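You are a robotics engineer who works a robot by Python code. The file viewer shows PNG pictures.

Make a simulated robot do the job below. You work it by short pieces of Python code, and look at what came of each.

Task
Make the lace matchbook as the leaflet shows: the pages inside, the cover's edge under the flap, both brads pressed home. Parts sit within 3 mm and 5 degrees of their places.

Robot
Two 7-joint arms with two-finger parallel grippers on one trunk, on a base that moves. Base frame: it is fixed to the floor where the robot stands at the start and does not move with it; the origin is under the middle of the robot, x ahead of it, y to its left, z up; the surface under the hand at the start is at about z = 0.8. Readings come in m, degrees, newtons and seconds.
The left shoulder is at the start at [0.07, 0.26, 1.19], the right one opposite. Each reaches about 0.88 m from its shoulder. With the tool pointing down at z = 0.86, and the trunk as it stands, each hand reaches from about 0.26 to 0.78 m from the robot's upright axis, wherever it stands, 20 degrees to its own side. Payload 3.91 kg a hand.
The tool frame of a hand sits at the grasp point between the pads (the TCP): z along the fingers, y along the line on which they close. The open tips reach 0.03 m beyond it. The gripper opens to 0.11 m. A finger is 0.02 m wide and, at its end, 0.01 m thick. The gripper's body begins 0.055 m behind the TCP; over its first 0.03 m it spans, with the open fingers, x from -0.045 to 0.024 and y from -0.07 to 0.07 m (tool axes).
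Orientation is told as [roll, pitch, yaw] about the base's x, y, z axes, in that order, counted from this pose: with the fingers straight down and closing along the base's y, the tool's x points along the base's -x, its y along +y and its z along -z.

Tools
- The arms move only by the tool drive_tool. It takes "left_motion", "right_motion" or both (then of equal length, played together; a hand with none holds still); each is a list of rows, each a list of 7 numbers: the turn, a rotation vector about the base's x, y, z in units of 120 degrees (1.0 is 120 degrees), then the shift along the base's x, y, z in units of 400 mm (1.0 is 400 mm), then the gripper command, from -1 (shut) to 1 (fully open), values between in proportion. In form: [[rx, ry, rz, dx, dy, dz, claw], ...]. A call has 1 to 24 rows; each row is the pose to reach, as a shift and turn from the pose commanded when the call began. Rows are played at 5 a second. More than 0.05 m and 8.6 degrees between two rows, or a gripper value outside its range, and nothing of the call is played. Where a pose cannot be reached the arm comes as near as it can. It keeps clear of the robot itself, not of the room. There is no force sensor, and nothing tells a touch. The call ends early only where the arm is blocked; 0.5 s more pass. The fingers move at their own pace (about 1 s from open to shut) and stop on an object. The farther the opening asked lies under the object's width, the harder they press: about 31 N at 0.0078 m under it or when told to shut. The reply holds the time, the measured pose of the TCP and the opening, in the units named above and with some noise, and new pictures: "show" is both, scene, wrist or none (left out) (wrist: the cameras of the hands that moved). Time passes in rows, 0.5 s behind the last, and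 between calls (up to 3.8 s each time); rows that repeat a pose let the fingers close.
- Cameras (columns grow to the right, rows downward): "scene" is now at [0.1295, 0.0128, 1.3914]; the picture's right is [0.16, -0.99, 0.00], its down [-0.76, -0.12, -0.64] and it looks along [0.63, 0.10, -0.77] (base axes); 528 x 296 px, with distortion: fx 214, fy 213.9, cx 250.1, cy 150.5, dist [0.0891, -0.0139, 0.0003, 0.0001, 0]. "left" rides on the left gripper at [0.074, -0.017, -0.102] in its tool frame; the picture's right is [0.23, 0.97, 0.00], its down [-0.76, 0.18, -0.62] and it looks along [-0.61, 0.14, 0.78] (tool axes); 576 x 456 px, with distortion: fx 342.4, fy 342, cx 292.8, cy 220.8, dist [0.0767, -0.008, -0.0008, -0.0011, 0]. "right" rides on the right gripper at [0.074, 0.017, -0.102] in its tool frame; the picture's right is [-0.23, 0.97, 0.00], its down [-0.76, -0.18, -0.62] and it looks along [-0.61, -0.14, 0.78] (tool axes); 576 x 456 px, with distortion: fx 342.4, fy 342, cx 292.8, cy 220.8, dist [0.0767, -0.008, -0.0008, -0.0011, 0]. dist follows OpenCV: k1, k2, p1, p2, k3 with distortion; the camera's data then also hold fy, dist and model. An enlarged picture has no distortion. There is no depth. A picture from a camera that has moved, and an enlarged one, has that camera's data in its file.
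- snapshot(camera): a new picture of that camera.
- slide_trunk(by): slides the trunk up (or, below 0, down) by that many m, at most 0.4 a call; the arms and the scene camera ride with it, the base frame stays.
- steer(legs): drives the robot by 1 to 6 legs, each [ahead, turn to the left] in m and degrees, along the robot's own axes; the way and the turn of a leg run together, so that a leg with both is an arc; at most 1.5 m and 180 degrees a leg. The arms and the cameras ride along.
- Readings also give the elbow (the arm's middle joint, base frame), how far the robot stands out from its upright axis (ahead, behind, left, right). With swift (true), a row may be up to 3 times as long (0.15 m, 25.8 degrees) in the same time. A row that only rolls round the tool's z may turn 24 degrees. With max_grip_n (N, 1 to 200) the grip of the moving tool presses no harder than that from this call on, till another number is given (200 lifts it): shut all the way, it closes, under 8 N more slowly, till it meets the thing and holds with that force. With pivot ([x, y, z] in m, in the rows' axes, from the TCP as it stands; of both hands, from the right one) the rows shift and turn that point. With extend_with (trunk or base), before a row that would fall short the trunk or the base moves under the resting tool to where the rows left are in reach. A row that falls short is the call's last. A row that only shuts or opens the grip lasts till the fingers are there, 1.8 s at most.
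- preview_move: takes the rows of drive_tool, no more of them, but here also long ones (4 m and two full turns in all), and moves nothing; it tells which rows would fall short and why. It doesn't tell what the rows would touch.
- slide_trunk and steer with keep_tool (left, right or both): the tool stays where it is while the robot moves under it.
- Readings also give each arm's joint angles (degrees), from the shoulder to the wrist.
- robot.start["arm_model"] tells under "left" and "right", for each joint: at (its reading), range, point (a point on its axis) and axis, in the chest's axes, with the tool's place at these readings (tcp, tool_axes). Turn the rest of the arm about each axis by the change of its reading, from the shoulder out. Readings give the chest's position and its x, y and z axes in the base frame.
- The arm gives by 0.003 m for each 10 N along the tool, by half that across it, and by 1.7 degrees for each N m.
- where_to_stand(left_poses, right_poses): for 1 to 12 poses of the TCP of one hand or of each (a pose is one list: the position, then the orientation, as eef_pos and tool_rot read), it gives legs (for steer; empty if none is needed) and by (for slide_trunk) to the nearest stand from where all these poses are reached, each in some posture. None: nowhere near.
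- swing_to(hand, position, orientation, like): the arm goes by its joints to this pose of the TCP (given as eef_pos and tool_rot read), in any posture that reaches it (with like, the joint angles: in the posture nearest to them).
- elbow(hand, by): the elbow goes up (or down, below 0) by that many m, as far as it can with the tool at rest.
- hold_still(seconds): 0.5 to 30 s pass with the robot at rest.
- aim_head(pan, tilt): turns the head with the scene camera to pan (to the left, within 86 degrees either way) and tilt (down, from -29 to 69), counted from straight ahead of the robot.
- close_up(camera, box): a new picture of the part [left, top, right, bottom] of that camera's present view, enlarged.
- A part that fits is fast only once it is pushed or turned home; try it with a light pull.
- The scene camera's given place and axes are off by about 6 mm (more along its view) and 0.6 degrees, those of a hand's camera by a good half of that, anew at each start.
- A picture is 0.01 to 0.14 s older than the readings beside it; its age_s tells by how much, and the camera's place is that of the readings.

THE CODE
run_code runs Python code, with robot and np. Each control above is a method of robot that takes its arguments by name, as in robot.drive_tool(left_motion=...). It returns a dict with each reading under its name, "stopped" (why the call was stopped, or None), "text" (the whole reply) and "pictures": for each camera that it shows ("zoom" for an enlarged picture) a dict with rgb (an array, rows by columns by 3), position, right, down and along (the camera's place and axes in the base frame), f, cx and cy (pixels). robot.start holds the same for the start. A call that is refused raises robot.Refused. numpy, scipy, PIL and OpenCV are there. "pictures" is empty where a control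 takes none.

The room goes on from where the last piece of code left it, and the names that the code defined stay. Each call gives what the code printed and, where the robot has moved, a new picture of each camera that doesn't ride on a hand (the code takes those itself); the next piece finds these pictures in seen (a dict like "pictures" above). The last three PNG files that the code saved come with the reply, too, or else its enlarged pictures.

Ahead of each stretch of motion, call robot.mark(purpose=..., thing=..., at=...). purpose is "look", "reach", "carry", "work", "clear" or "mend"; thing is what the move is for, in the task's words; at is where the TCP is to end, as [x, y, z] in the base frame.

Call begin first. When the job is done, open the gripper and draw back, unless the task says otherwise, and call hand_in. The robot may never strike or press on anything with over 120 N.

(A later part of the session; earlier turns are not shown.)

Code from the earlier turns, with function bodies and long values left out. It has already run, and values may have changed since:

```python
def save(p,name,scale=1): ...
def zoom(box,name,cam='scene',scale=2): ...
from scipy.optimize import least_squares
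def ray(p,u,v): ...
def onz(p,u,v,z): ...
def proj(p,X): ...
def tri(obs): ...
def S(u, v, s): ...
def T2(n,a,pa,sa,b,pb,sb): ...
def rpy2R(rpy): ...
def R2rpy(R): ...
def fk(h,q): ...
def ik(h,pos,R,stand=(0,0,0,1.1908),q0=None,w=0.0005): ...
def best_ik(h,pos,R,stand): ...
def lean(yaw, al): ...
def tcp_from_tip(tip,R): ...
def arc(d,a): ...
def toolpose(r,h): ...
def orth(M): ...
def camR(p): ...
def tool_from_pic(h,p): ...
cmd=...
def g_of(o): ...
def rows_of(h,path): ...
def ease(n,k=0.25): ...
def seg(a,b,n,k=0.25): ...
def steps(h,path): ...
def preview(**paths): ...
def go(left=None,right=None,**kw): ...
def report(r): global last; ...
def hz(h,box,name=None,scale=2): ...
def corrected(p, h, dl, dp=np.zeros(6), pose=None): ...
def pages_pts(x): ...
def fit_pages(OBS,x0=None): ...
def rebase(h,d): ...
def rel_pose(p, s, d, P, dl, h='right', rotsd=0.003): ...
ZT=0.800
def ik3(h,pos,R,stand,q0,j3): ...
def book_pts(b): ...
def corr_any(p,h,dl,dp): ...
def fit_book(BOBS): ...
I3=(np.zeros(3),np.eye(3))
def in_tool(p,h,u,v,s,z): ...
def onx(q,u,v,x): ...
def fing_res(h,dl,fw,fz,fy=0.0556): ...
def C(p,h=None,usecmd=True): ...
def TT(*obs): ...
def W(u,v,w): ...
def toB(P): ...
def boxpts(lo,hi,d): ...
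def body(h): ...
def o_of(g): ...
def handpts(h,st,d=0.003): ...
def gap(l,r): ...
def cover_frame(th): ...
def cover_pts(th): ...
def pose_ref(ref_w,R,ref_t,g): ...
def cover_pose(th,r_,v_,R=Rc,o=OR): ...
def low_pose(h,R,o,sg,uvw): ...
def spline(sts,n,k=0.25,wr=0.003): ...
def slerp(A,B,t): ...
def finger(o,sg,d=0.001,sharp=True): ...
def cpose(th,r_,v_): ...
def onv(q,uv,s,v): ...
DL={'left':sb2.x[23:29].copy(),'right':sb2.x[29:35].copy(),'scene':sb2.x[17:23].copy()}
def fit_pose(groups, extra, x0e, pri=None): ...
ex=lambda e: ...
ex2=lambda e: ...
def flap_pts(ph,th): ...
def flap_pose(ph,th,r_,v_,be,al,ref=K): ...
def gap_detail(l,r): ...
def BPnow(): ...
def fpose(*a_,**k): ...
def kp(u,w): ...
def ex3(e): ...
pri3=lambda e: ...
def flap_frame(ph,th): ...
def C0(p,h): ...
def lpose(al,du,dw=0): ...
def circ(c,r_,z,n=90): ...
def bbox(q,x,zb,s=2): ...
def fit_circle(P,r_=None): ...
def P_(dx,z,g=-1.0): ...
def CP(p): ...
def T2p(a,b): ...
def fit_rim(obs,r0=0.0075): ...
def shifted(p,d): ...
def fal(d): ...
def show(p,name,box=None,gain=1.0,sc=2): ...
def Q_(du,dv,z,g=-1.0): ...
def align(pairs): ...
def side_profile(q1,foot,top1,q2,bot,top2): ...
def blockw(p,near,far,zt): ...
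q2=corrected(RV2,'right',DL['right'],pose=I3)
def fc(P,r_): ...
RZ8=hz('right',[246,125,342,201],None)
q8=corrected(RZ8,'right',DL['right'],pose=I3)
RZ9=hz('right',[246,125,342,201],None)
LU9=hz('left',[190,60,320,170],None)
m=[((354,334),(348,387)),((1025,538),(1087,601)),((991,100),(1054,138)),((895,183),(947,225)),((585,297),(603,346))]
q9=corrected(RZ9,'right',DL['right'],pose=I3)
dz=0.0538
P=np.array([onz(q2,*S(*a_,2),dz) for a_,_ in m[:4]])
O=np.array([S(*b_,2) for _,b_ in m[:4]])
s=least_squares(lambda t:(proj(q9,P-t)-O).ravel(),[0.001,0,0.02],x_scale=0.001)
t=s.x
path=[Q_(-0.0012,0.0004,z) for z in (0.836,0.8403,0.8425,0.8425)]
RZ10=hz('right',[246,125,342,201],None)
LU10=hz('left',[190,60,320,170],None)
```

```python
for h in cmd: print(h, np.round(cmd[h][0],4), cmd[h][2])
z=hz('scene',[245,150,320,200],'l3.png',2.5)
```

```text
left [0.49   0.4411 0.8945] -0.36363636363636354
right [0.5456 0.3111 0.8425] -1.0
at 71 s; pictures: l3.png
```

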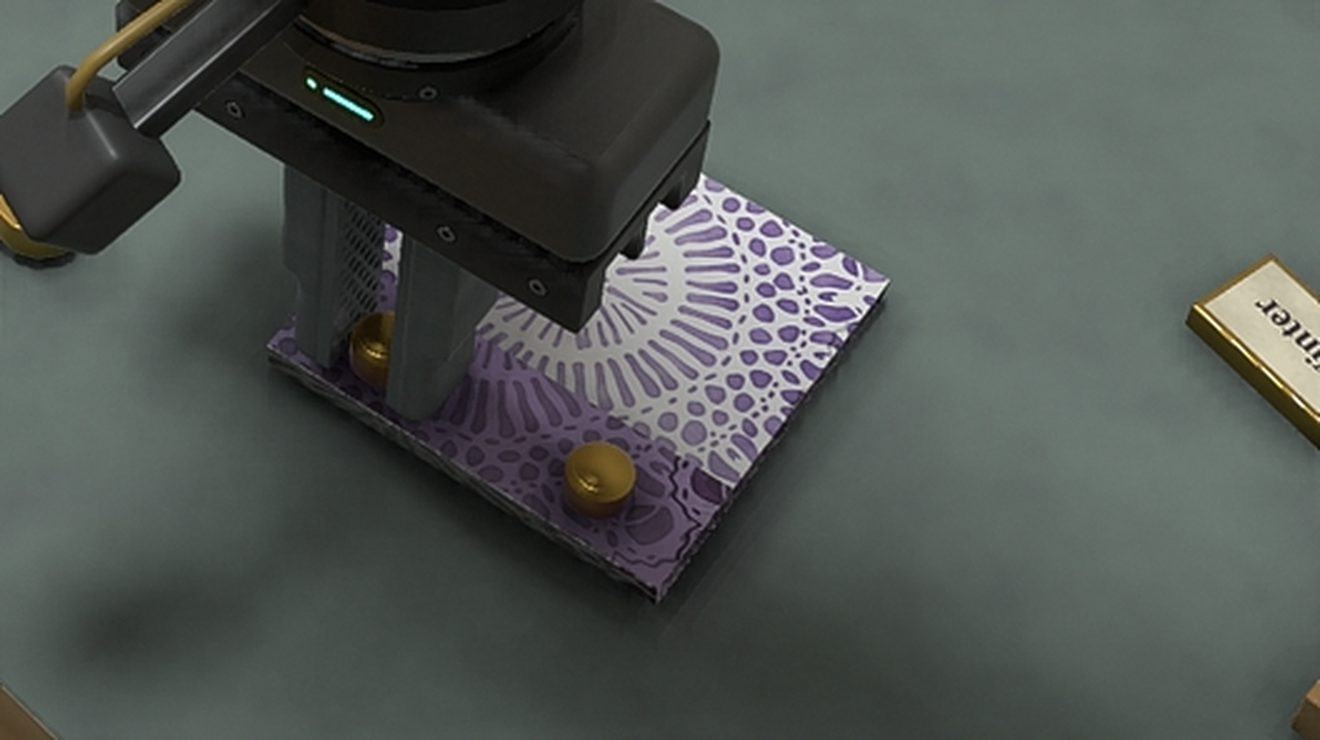

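```python
a=cmd['right']; b=Q_(-0.0012,0.0004,0.8397); c=Q_(-0.0012,0.0004,0.8397,g_of(0.026)); d=Q_(-0.0012,0.0004,0.868,g_of(0.03))
robot.mark(purpose="clear",thing="second brad",at=[float(x) for x in d[0]])
r=go(right=seg(a,b,2)+[c]+seg(c,d,3))
q1=hz('left',[160,40,360,200],'l1.png',2)
q2=hz('left',[215,170,335,270],'l2.png',2)
z=hz('scene',[245,150,320,200],'l3.png',2.5)
```

```text
t 72.6 stopped None chest [0.1175, 0.0, 1.2069]
  left cmd [0.49   0.4411 0.8945] err mm [ 0.7 -1.2  1.4] [-0.1 -0.5  0.4] rot [ 0.09 -0.14 -0.06] open 0.0348 q [82.4, 29.9, -101.0, 66.4, -62.3, 49.8, 104.7]
  right cmd [0.5456 0.3111 0.868 ] err mm [ 1.5 -1.2 -0.1] [ 0.2 -0.2 -0.3] rot [-0.    0.04 -0.02] open 0.0296 q [98.1, -11.1, -123.2, 74.7, -58.0, 16.4, -154.3]
at 73 s; pictures: scene, l1.png, l2.png, l3.png
```

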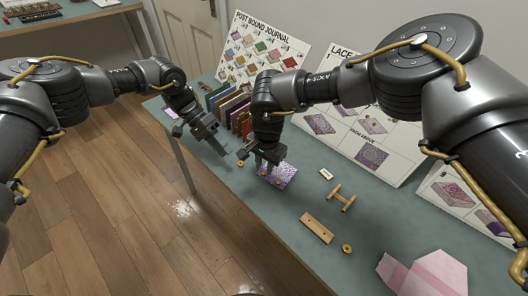

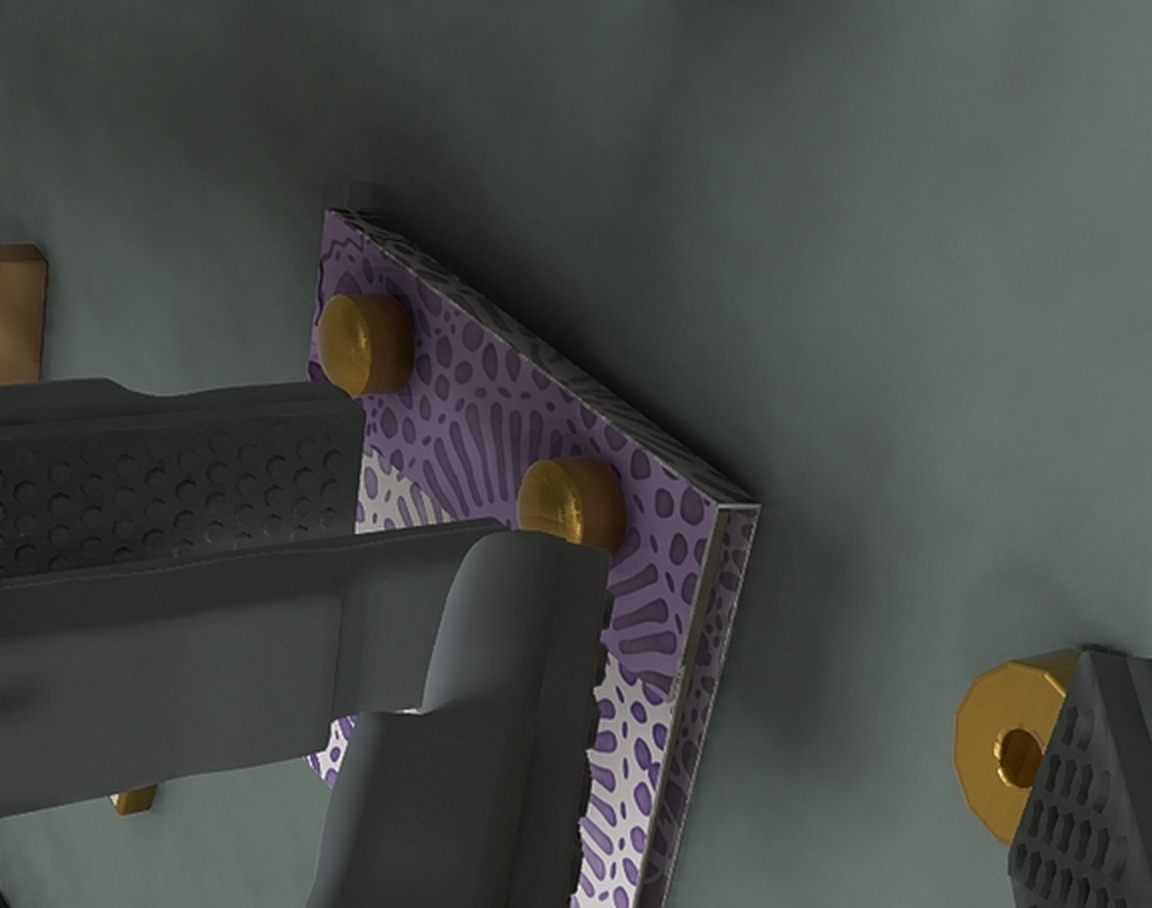

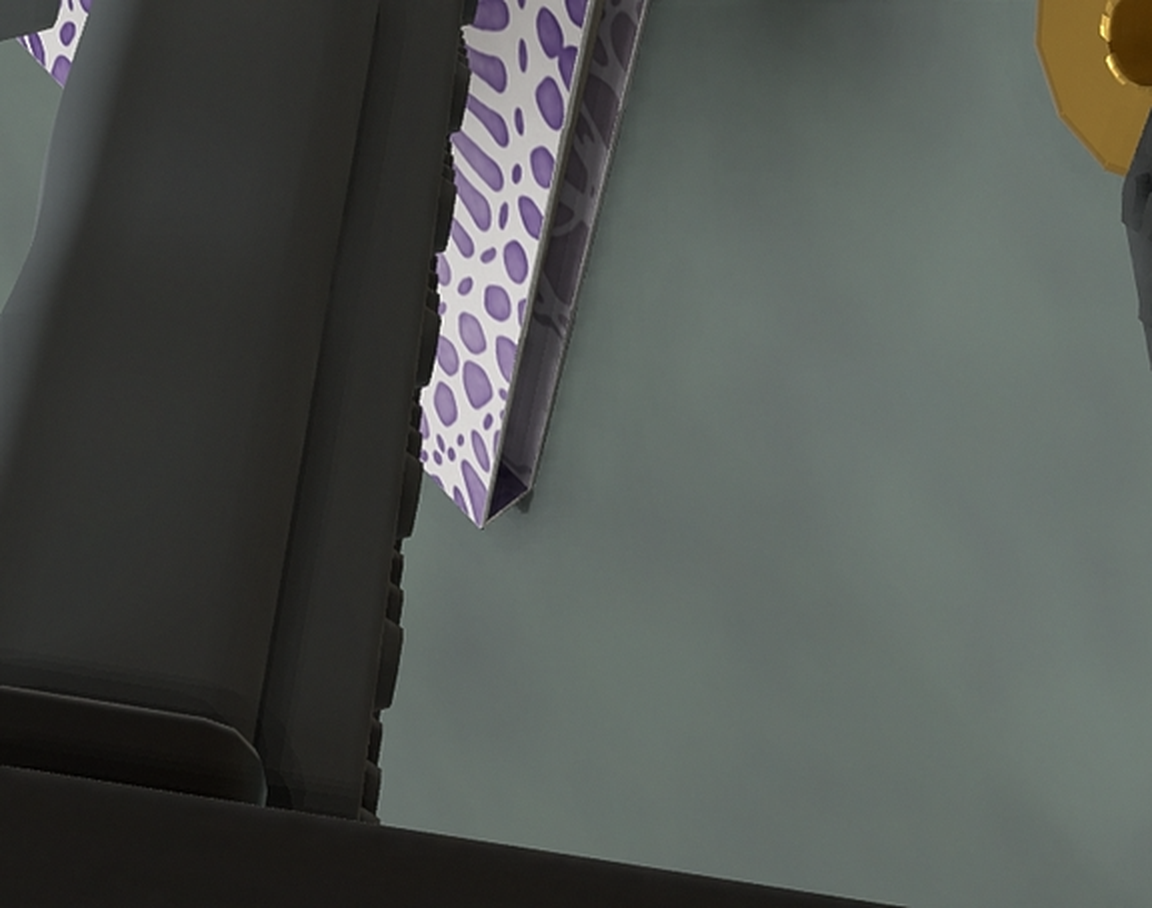

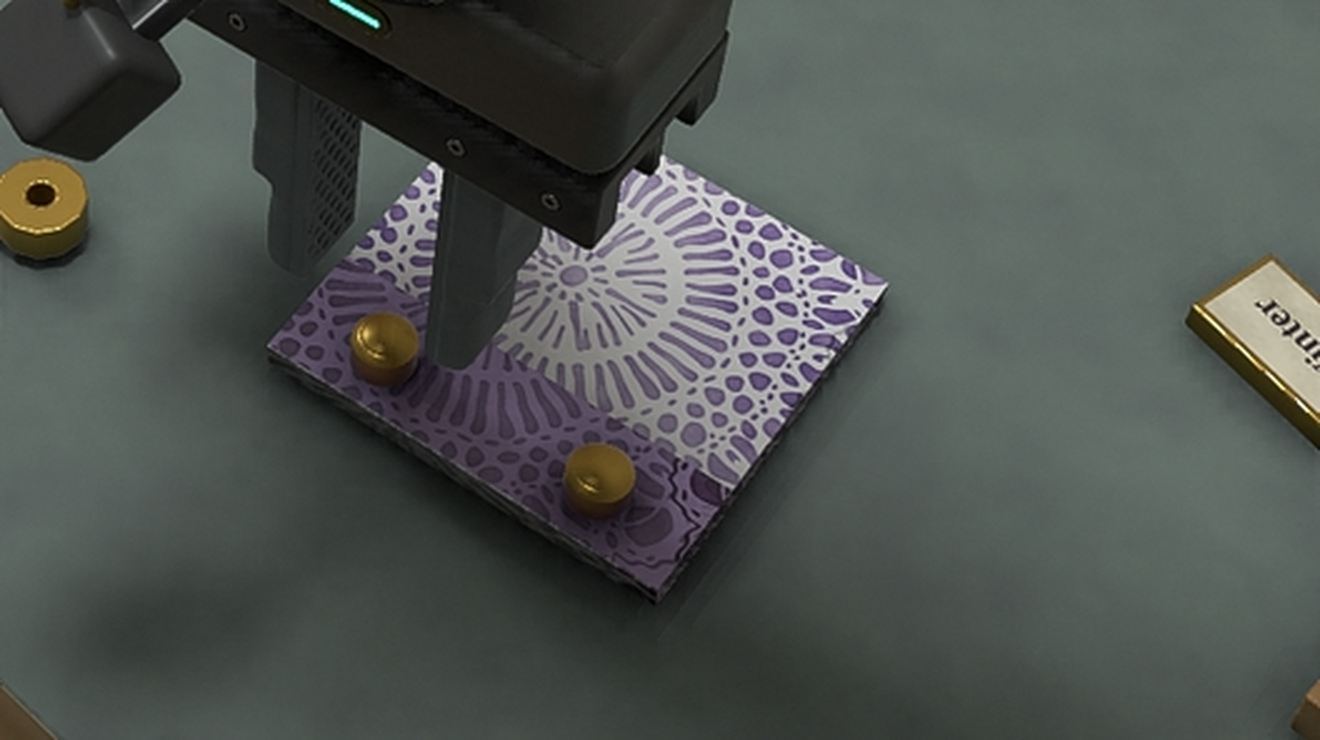

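```python
A,B=side_profile(q1,(761,505),(717,505),q2,(528,490),(482,527))
print(A,B)
q3=hz('left',[240,205,290,245],'l1.png',2)
q4=hz('left',[255,105,315,175],'l2.png',2)
q5=hz('right',[0,0,576,456],'l3.png',2)
```

```text
length at foot 92.9 yaw 4.8 flap root [-0.8163  7.8281] spine top [96.0487  5.3765] spine lean mm 3.16
[0.5296 0.338  0.8002] [0.6222 0.3457 0.8003]
at 73 s; pictures: l1.png, l2.png, l3.png
```

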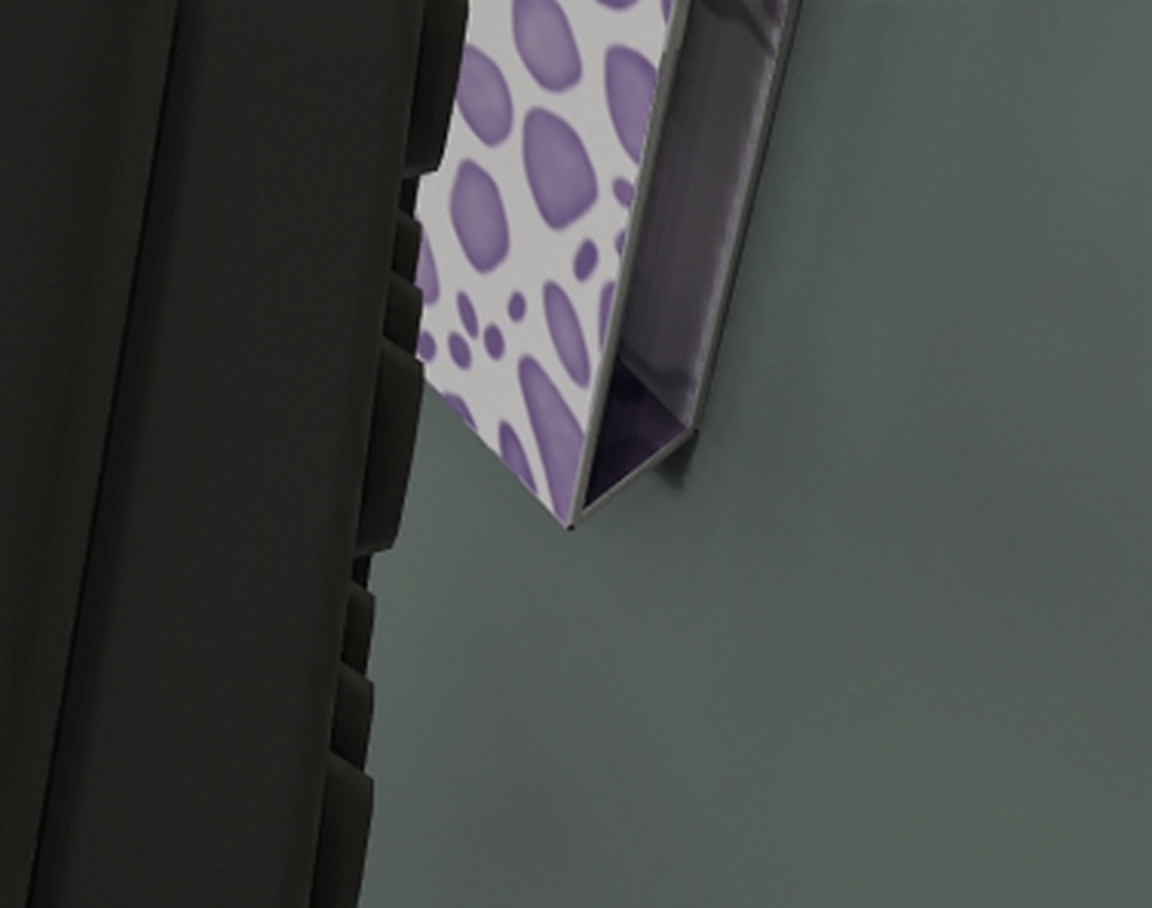

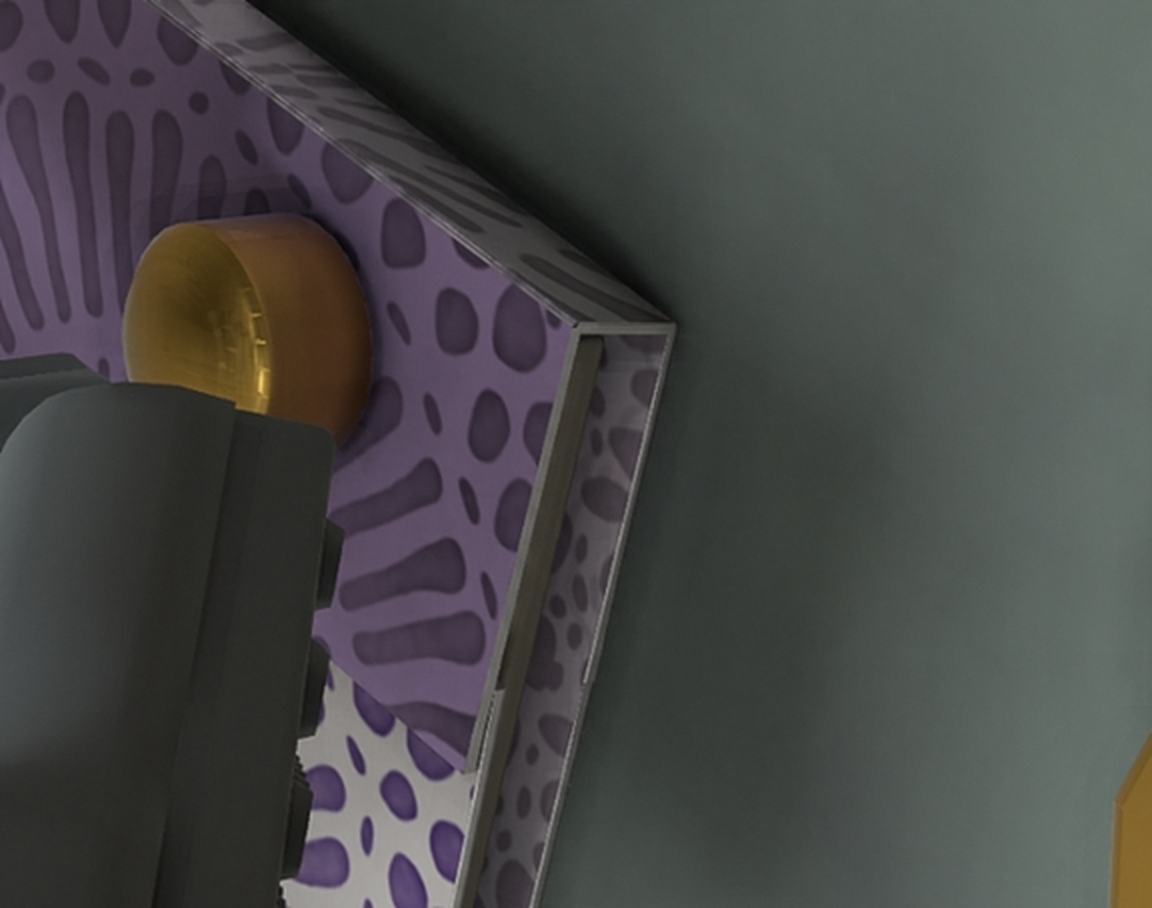

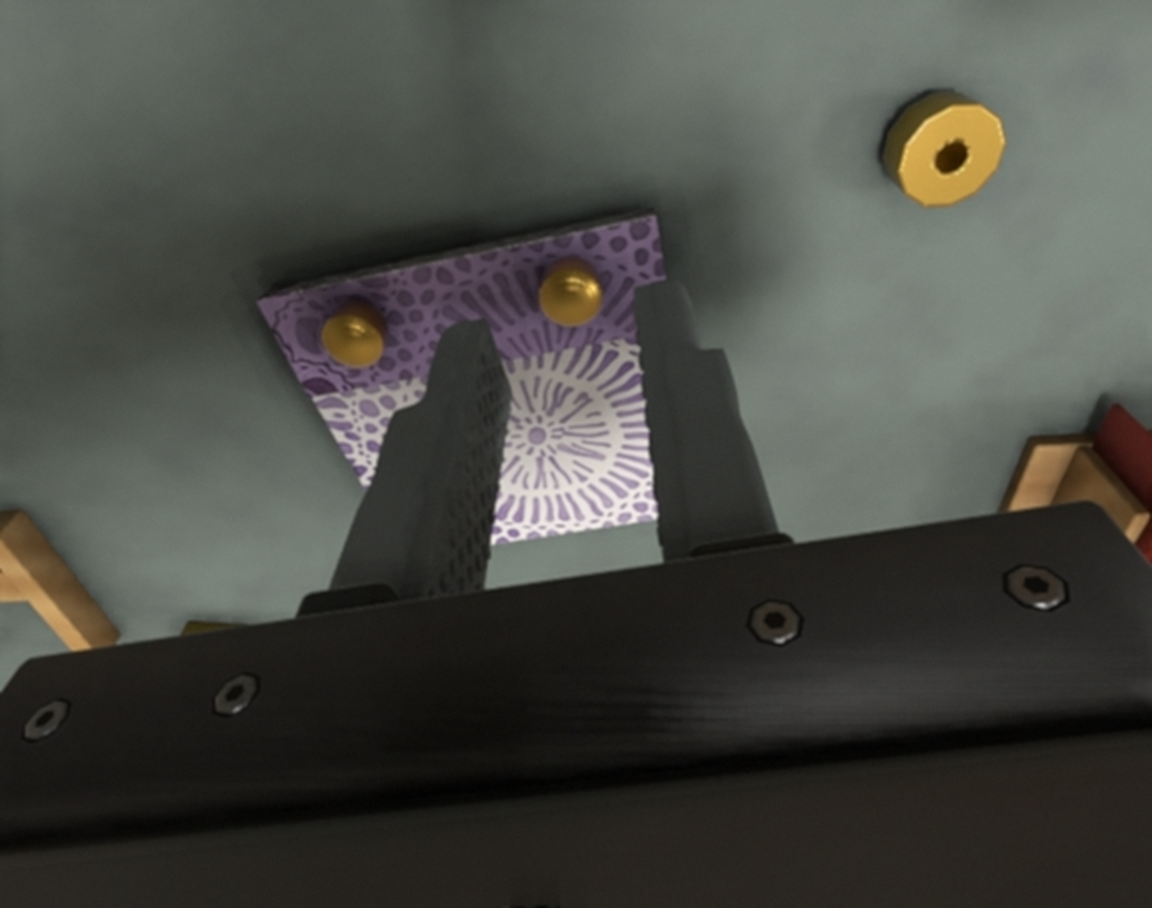

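```python
A,B=side_profile(C(q4),(676,323),(578,323),C(q3),(697,430),(570,529))
print(A,B)
u=(B-A); L=np.linalg.norm(u); u/=L; n=np.array([-u[1],u[0],0])
def onside(q,uv):
    o,d=ray(C(q),*S(*uv,2)); X=o+d*((A-o)@n)/(d@n); return np.round(np.array([(X-A)@u,X[2]-ZT])*1000,2)
print('flap tip',onside(q4,(472,772)),'cover edge',onside(q4,(500,689)),'back mark',onside(q4,(587,683)))
print('spine top mid',onside(q3,(577,520)),'spine bottom mid',onside(q3,(693,428)))
```

```text
length at foot 95.5 yaw 4.9 flap root [-0.853   7.9435] spine top [98.8947  6.1515] spine lean mm 3.35
[0.5336 0.3333 0.8002] [0.6288 0.3414 0.8003]
flap tip [29.14  8.43] cover edge [23.4   7.64] back mark [24.21  0.5 ]
spine top mid [98.5   5.88] spine bottom mid [95.34  0.55]
at 73 s; pictures: none, as the robot has not moved
```

```python
c5=C(q5)
NR=onz(c5,*S(258,301,2),0.808); NL=onz(c5,*S(657,215,2),0.808)
F1=onz(c5,*S(495,545,2),0.8062); F2=onz(c5,*S(657,520,2),0.8062)
print(NR,NL,F1,F2,np.linalg.norm(NR-NL))
vv=(NL-NR)/np.linalg.norm(NL-NR); uu=np.array([vv[1],-vv[0],0]); print('yaw',np.degrees(np.arctan2(uu[1],uu[0])),'len',(F1-NR)@uu,(F2-NR)@uu)
cs=C(z)
sc=[onz(cs,*S(*uv,2.5),zz) for uv,zz in (((268,347),0.808),((658,594),0.808),((887,285),0.8062))]
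print(sc,(sc[2]-sc[1])@uu)
ctr=(NR+NL)/2+uu*0.0499; print(ctr)
Rp=rpy2R([0,0,4.9-90])
for zz in (0.868,0.85,0.832):
    st=[np.array([ctr[0],ctr[1],zz]),Rp,1.0]; print(zz,gap(cmd['left'],st))
up=[np.array([ctr[0],ctr[1],0.862]),Rp,1.0]
path=seg(cmd['right'],up,8)
print([round(gap(cmd['left'],s),3) for s in path])
path=seg(cmd['right'],up,14)
preview(right=path+seg(up,[np.array([ctr[0],ctr[1],0.832]),Rp,1.0],3))
```

```text
[0.5399 0.2314 0.808 ] [0.532  0.3331 0.808 ] [0.6376 0.2707 0.8062] [0.6335 0.3254 0.8062] 0.102039864485159
yaw 4.449465139348118 len 0.10041666691035576 0.10052460813023774
[array([0.5337, 0.3321, 0.808 ]), array([0.5415, 0.2301, 0.808 ]), array([0.6414, 0.2389, 0.8062])] 0.10022605001860446
[0.5857 0.2861 0.808 ]
0.868 0.07908162555174615
0.85 0.07873484353580514
0.832 0.07376746586258043
[np.float64(0.044), np.float64(0.052), np.float64(0.048), np.float64(0.042), np.float64(0.051), np.float64(0.059), np.float64(0.073), np.float64(0.079)]
[(np.float64(0.01333333333333342), np.float64(8.562940123168831))]
every row is in reach
at 73 s; pictures: scene
```

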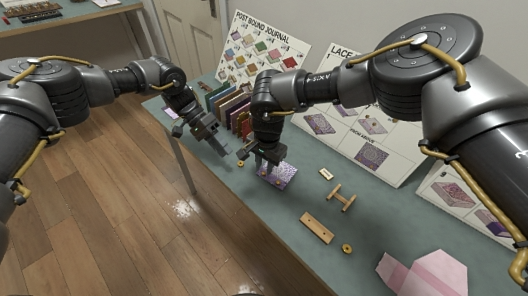

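```python
BY2=4.5
uu=np.array([np.cos(np.radians(BY2)),np.sin(np.radians(BY2)),0]); vv=np.array([-uu[1],uu[0],0])
ctr=np.array([0.5865,0.2860,0])
Rp=rpy2R([0,0,BY2-90])
def P_(du,z,g): return [ctr+uu*du+np.array([0,0,z]),Rp,g]
up=P_(0,0.852,1.0)
robot.mark(purpose="reach",thing="cover",at=[float(x) for x in P_(0,0.832,1)[0]])
mid=[(cmd['right'][0]+up[0])/2+np.array([0,0,0.005]),slerp(cmd['right'][1],Rp,0.5) if False else rpy2R([0,0,BY2-45]),0.5]
path=spline([cmd['right'],mid,up],15)
print([round(p[0][2],3) for p in path])
r=go(right=path)
q5=hz('right',[0,0,576,456],'l3.png',2)
q1=hz('left',[160,40,400,300],'l1.png',2)
z=hz('scene',[245,150,320,200],'l2.png',2.5)
```

```text
[np.float64(0.868), np.float64(0.868), np.float64(0.868), np.float64(0.867), np.float64(0.867), np.float64(0.866), np.float64(0.865), np.float64(0.864), np.float64(0.863), np.float64(0.861), np.float64(0.858), np.float64(0.856), np.float64(0.854), np.float64(0.852), np.float64(0.852)]
t 75.9 stopped None chest [0.1173, 0.0014, 1.2078]
  left cmd [0.49   0.4411 0.8945] err mm [ 0.8 -1.3  1.2] [-0.  -0.6  0.2] rot [ 0.09 -0.13 -0.07] open 0.0348 q [82.2, 29.7, -101.1, 66.1, -62.2, 49.8, 104.5]
  right cmd [0.5865 0.286  0.852 ] err mm [ 1.5 -1.4  0.7] [ 0.3 -1.2  0.4] rot [-0.01  0.33  0.07] open 0.1101 q [89.2, -3.1, -110.1, 70.1, -70.6, 6.2, -77.7]
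at 76 s; pictures: scene, l3.png, l1.png, l2.png
```

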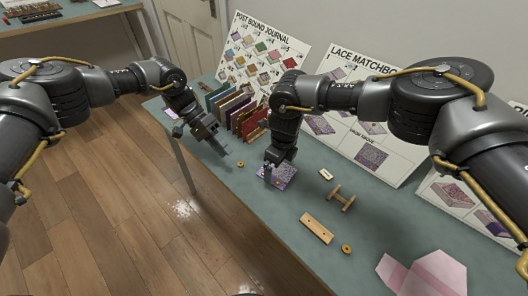

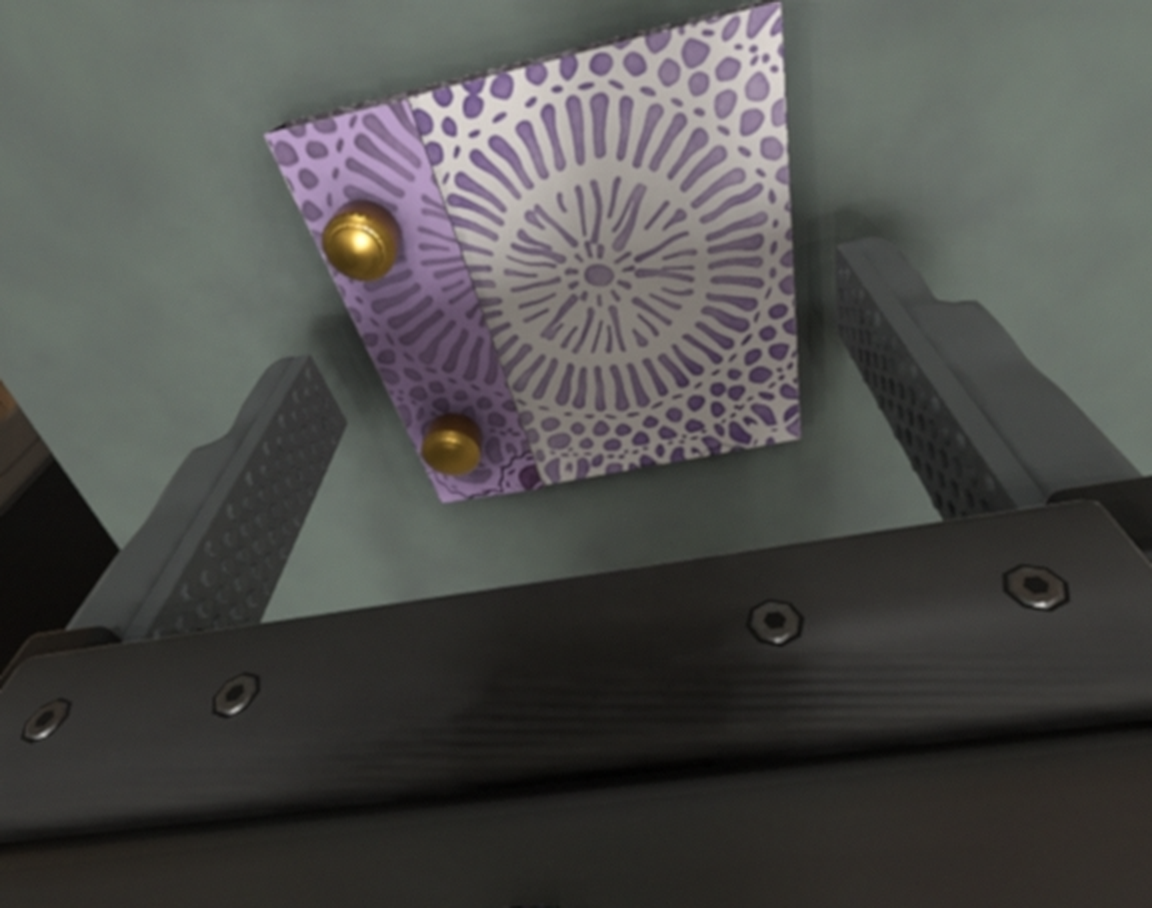

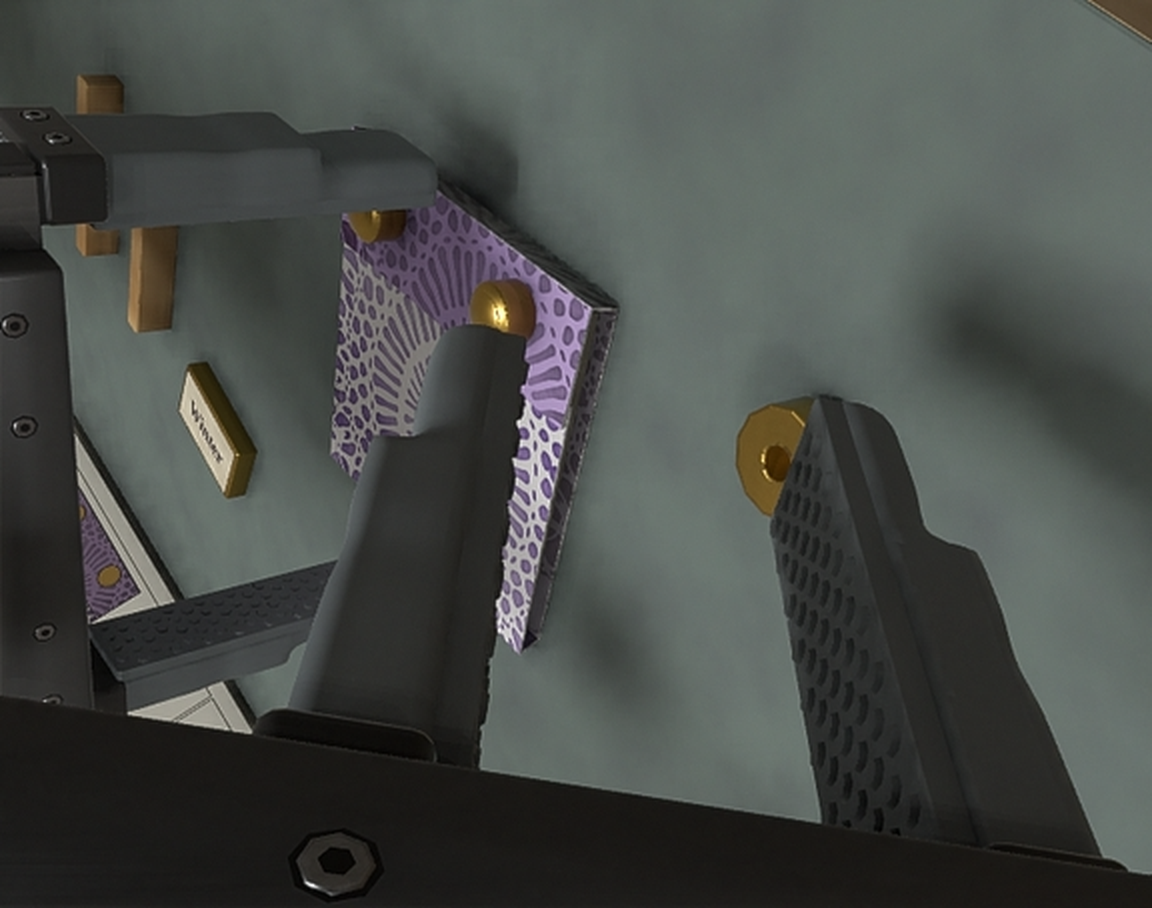

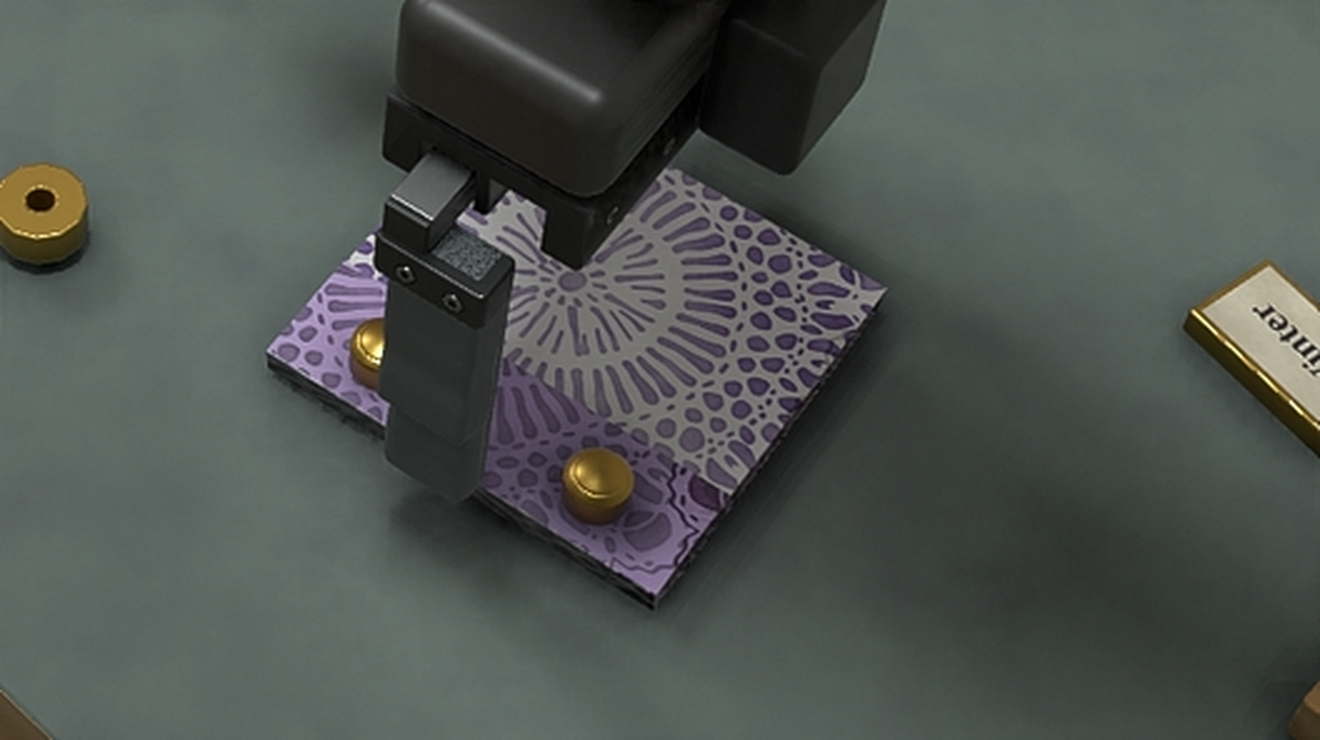

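```python
c5=C(q5)
K=[onz(c5,*S(*uv,2),zz) for uv,zz in (((264,133),0.808),((443,502),0.808),((800,439),0.8062),((781,2),0.8062))]
for k in K: print(np.round(k,4), np.round([(k-ctr)@uu*1000,(k-ctr)@vv*1000],1))
# finger tips' inner corners
for uv in ((308,356),(347,424),(836,245),(836,335)):
    k=onz(c5,*S(*uv,2),0.852-0.030); print('tip',np.round([(k-ctr)@uu*1000,(k-ctr)@vv*1000],1))
```

```text
[0.5325 0.333  0.808 ] [-50.1  51.1]
[0.5407 0.2314 0.808 ] [-49.9 -50.8]
[0.6403 0.239  0.8062] [ 50.  -51.1]
[0.6326 0.3404 0.8062] [50.3 50.6]
tip [-56.9   9.1]
tip [-56.5 -10. ]
tip [55.4  9.8]
tip [ 55.3 -10.6]
at 76 s; pictures: none, as the robot has not moved
```

```python
dn=P_(0,0.8317,1.0)
r=go(right=seg(cmd['right'],dn,4))
robot.mark(purpose="work",thing="cover",at=[float(x) for x in dn[0]])
r=go(right=[P_(0,0.8317,g_of(o)) for o in (0.104,0.099,0.096,0.0935,0.0935)],max_grip_n=10)
q3=hz('left',[230,195,300,255],'l1.png',2)
q4=hz('left',[255,105,315,175],'l2.png',2)
q5=hz('right',[0,0,576,456],'l3.png',2)
```

```text
t 77.0 stopped None chest [0.1172, 0.0015, 1.2078]
  left cmd [0.49   0.4411 0.8945] err mm [ 0.7 -1.1  1.3] [-0.1 -0.4  0.3] rot [ 0.1  -0.14 -0.06] open 0.0348 q [82.3, 29.8, -101.1, 66.2, -62.2, 49.8, 104.5]
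  right cmd [0.5865 0.286  0.8317] err mm [ 0.6 -0.2  0.4] [ 0.5 -1.   0.6] rot [-0.08  0.32  0.07] open 0.1101 q [87.1, -3.7, -111.4, 68.3, -69.1, 5.3, -78.8]
t 79.0 stopped None chest [0.1169, 0.0012, 1.2079]
  left cmd [0.49   0.4411 0.8945] err mm [ 0.5 -1.4  1.6] [-0.4 -0.7  0.7] rot [ 0.11 -0.16 -0.06] open 0.0348 q [82.2, 29.8, -101.1, 66.1, -62.2, 49.8, 104.5]
  right cmd [0.5865 0.286  0.8317] err mm [-0.8 -1.1  0.2] [-1.  -1.   0.8] rot [ 0.   -0.03  0.13] open 0.0956 q [87.2, -3.8, -111.3, 68.7, -69.2, 4.9, -78.4]
at 79 s; pictures: scene, l1.png, l2.png, l3.png
```

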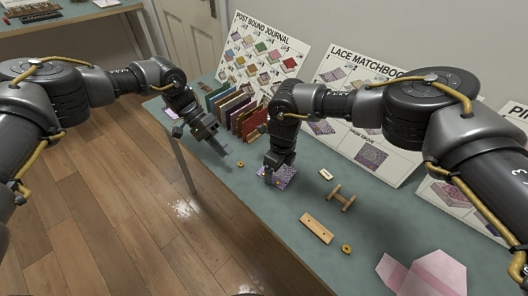

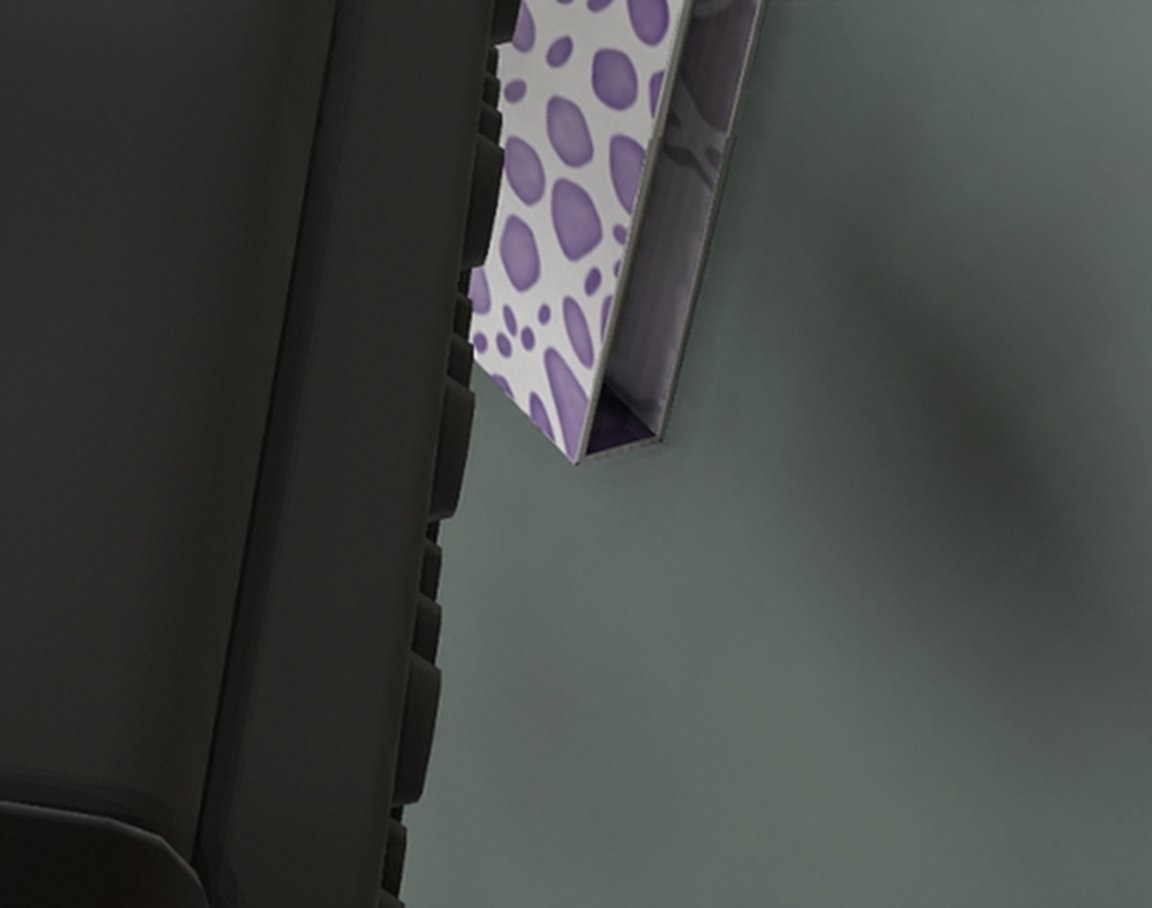

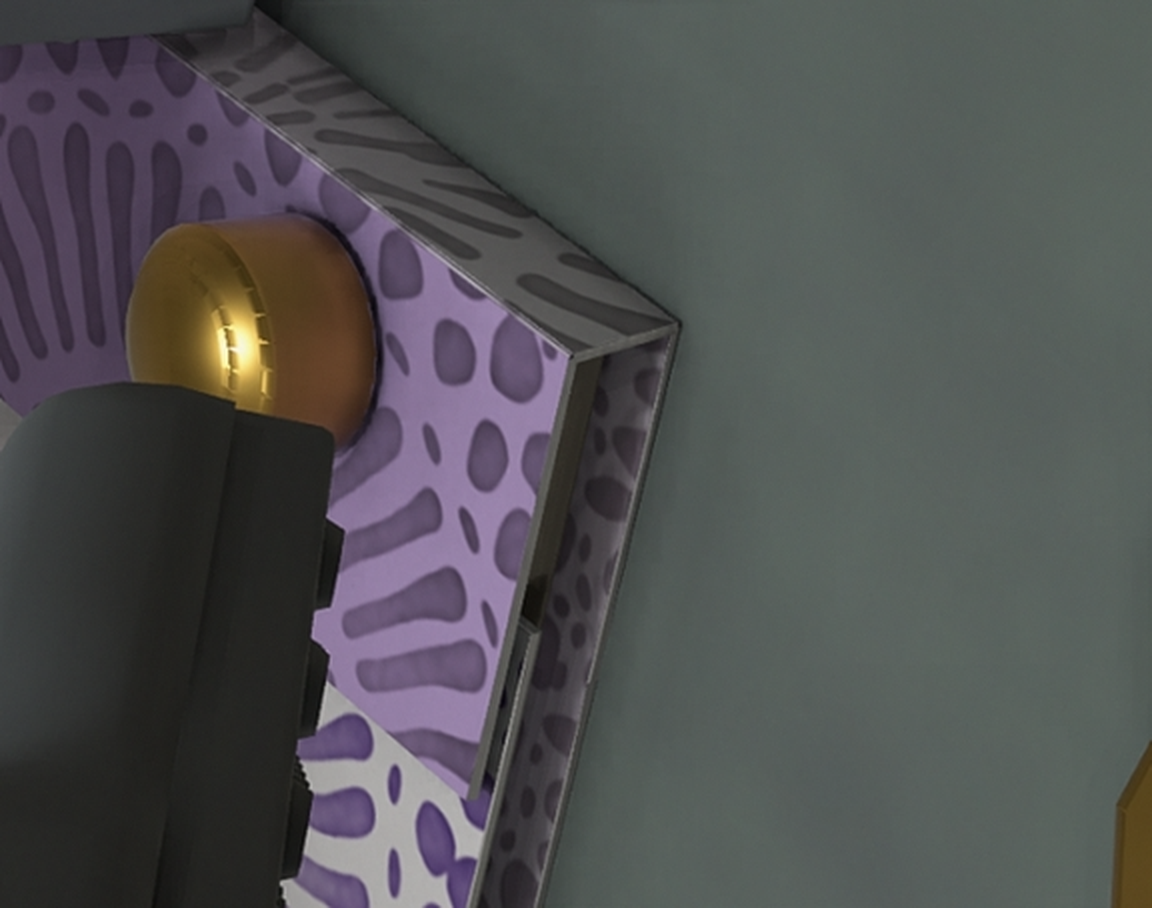

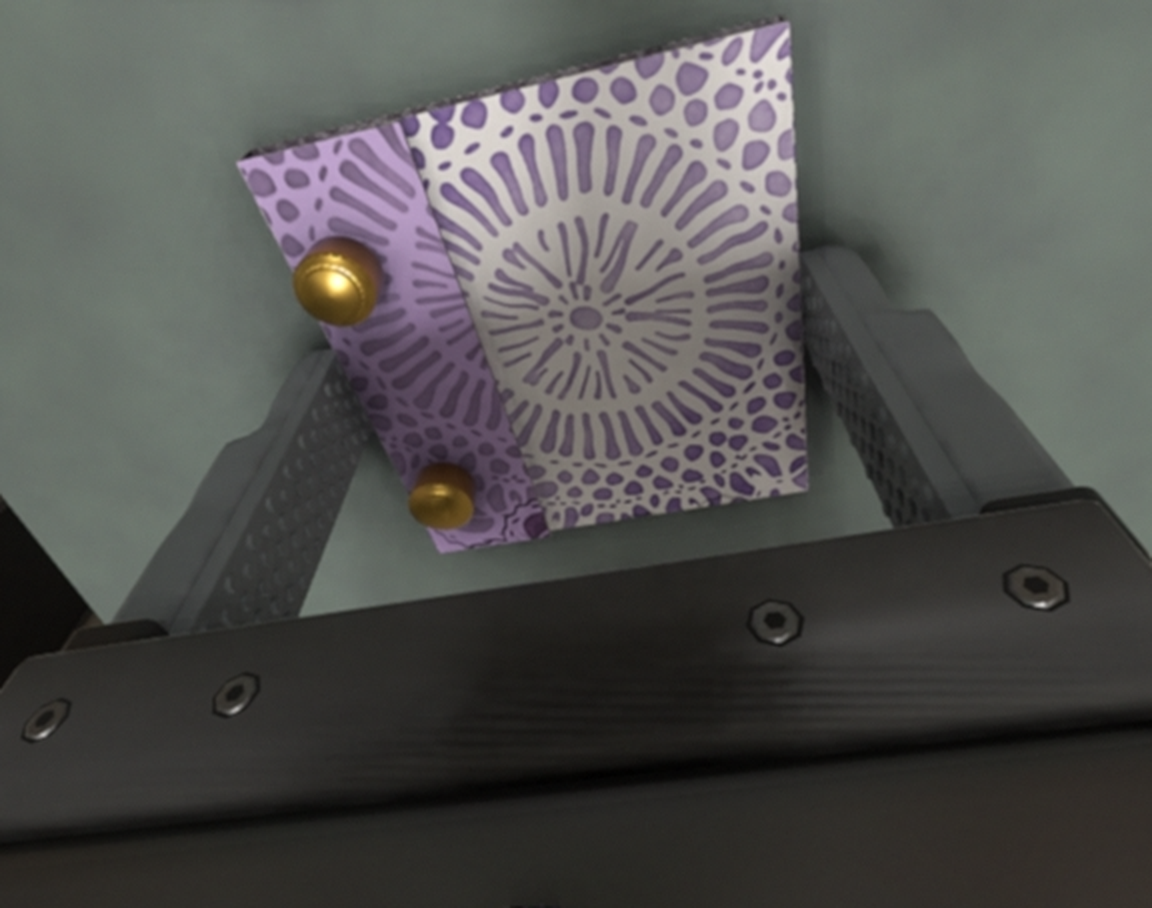

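```python
A,B=side_profile(C(q4),(681,322),(570,358),C(q3),(663,440),(577,464))
u=(B-A); L=np.linalg.norm(u); u/=L; n=np.array([-u[1],u[0],0])
print('flap tip',onside(q4,(474,798)),'cover edge',onside(q4,(535,628)))
robot.mark(purpose="clear",thing="cover",at=[float(x) for x in P_(0,0.8317,1)[0]])
r=go(right=[P_(0,0.8317,g_of(o)) for o in (0.101,0.11)])
q3=hz('left',[230,195,300,255],'l1.png',2)
q4=hz('left',[255,105,315,175],'l2.png',2)
q5=hz('right',[0,0,576,456],'l3.png',2)
```

```text
length at foot 95.5 yaw 5.0 flap root [1.3597 8.3294] spine top [95.0462  7.0569] spine lean mm -0.43
flap tip [31.03  8.22] cover edge [19.4   6.32]
t 80.1 stopped None chest [0.1173, 0.0015, 1.2078]
  left cmd [0.49   0.4411 0.8945] err mm [ 0.7 -1.1  1.3] [-0.  -0.4  0.3] rot [ 0.1  -0.14 -0.06] open 0.0348 q [82.3, 29.8, -101.1, 66.2, -62.2, 49.8, 104.5]
  right cmd [0.5865 0.286  0.8317] err mm [0.5 0.2 0.2] [0.2 0.5 0.5] rot [-0.05  0.01  0.13] open 0.1096 q [87.2, -3.9, -111.4, 68.5, -69.2, 4.9, -78.5]
at 80 s; pictures: scene, l1.png, l2.png, l3.png
```

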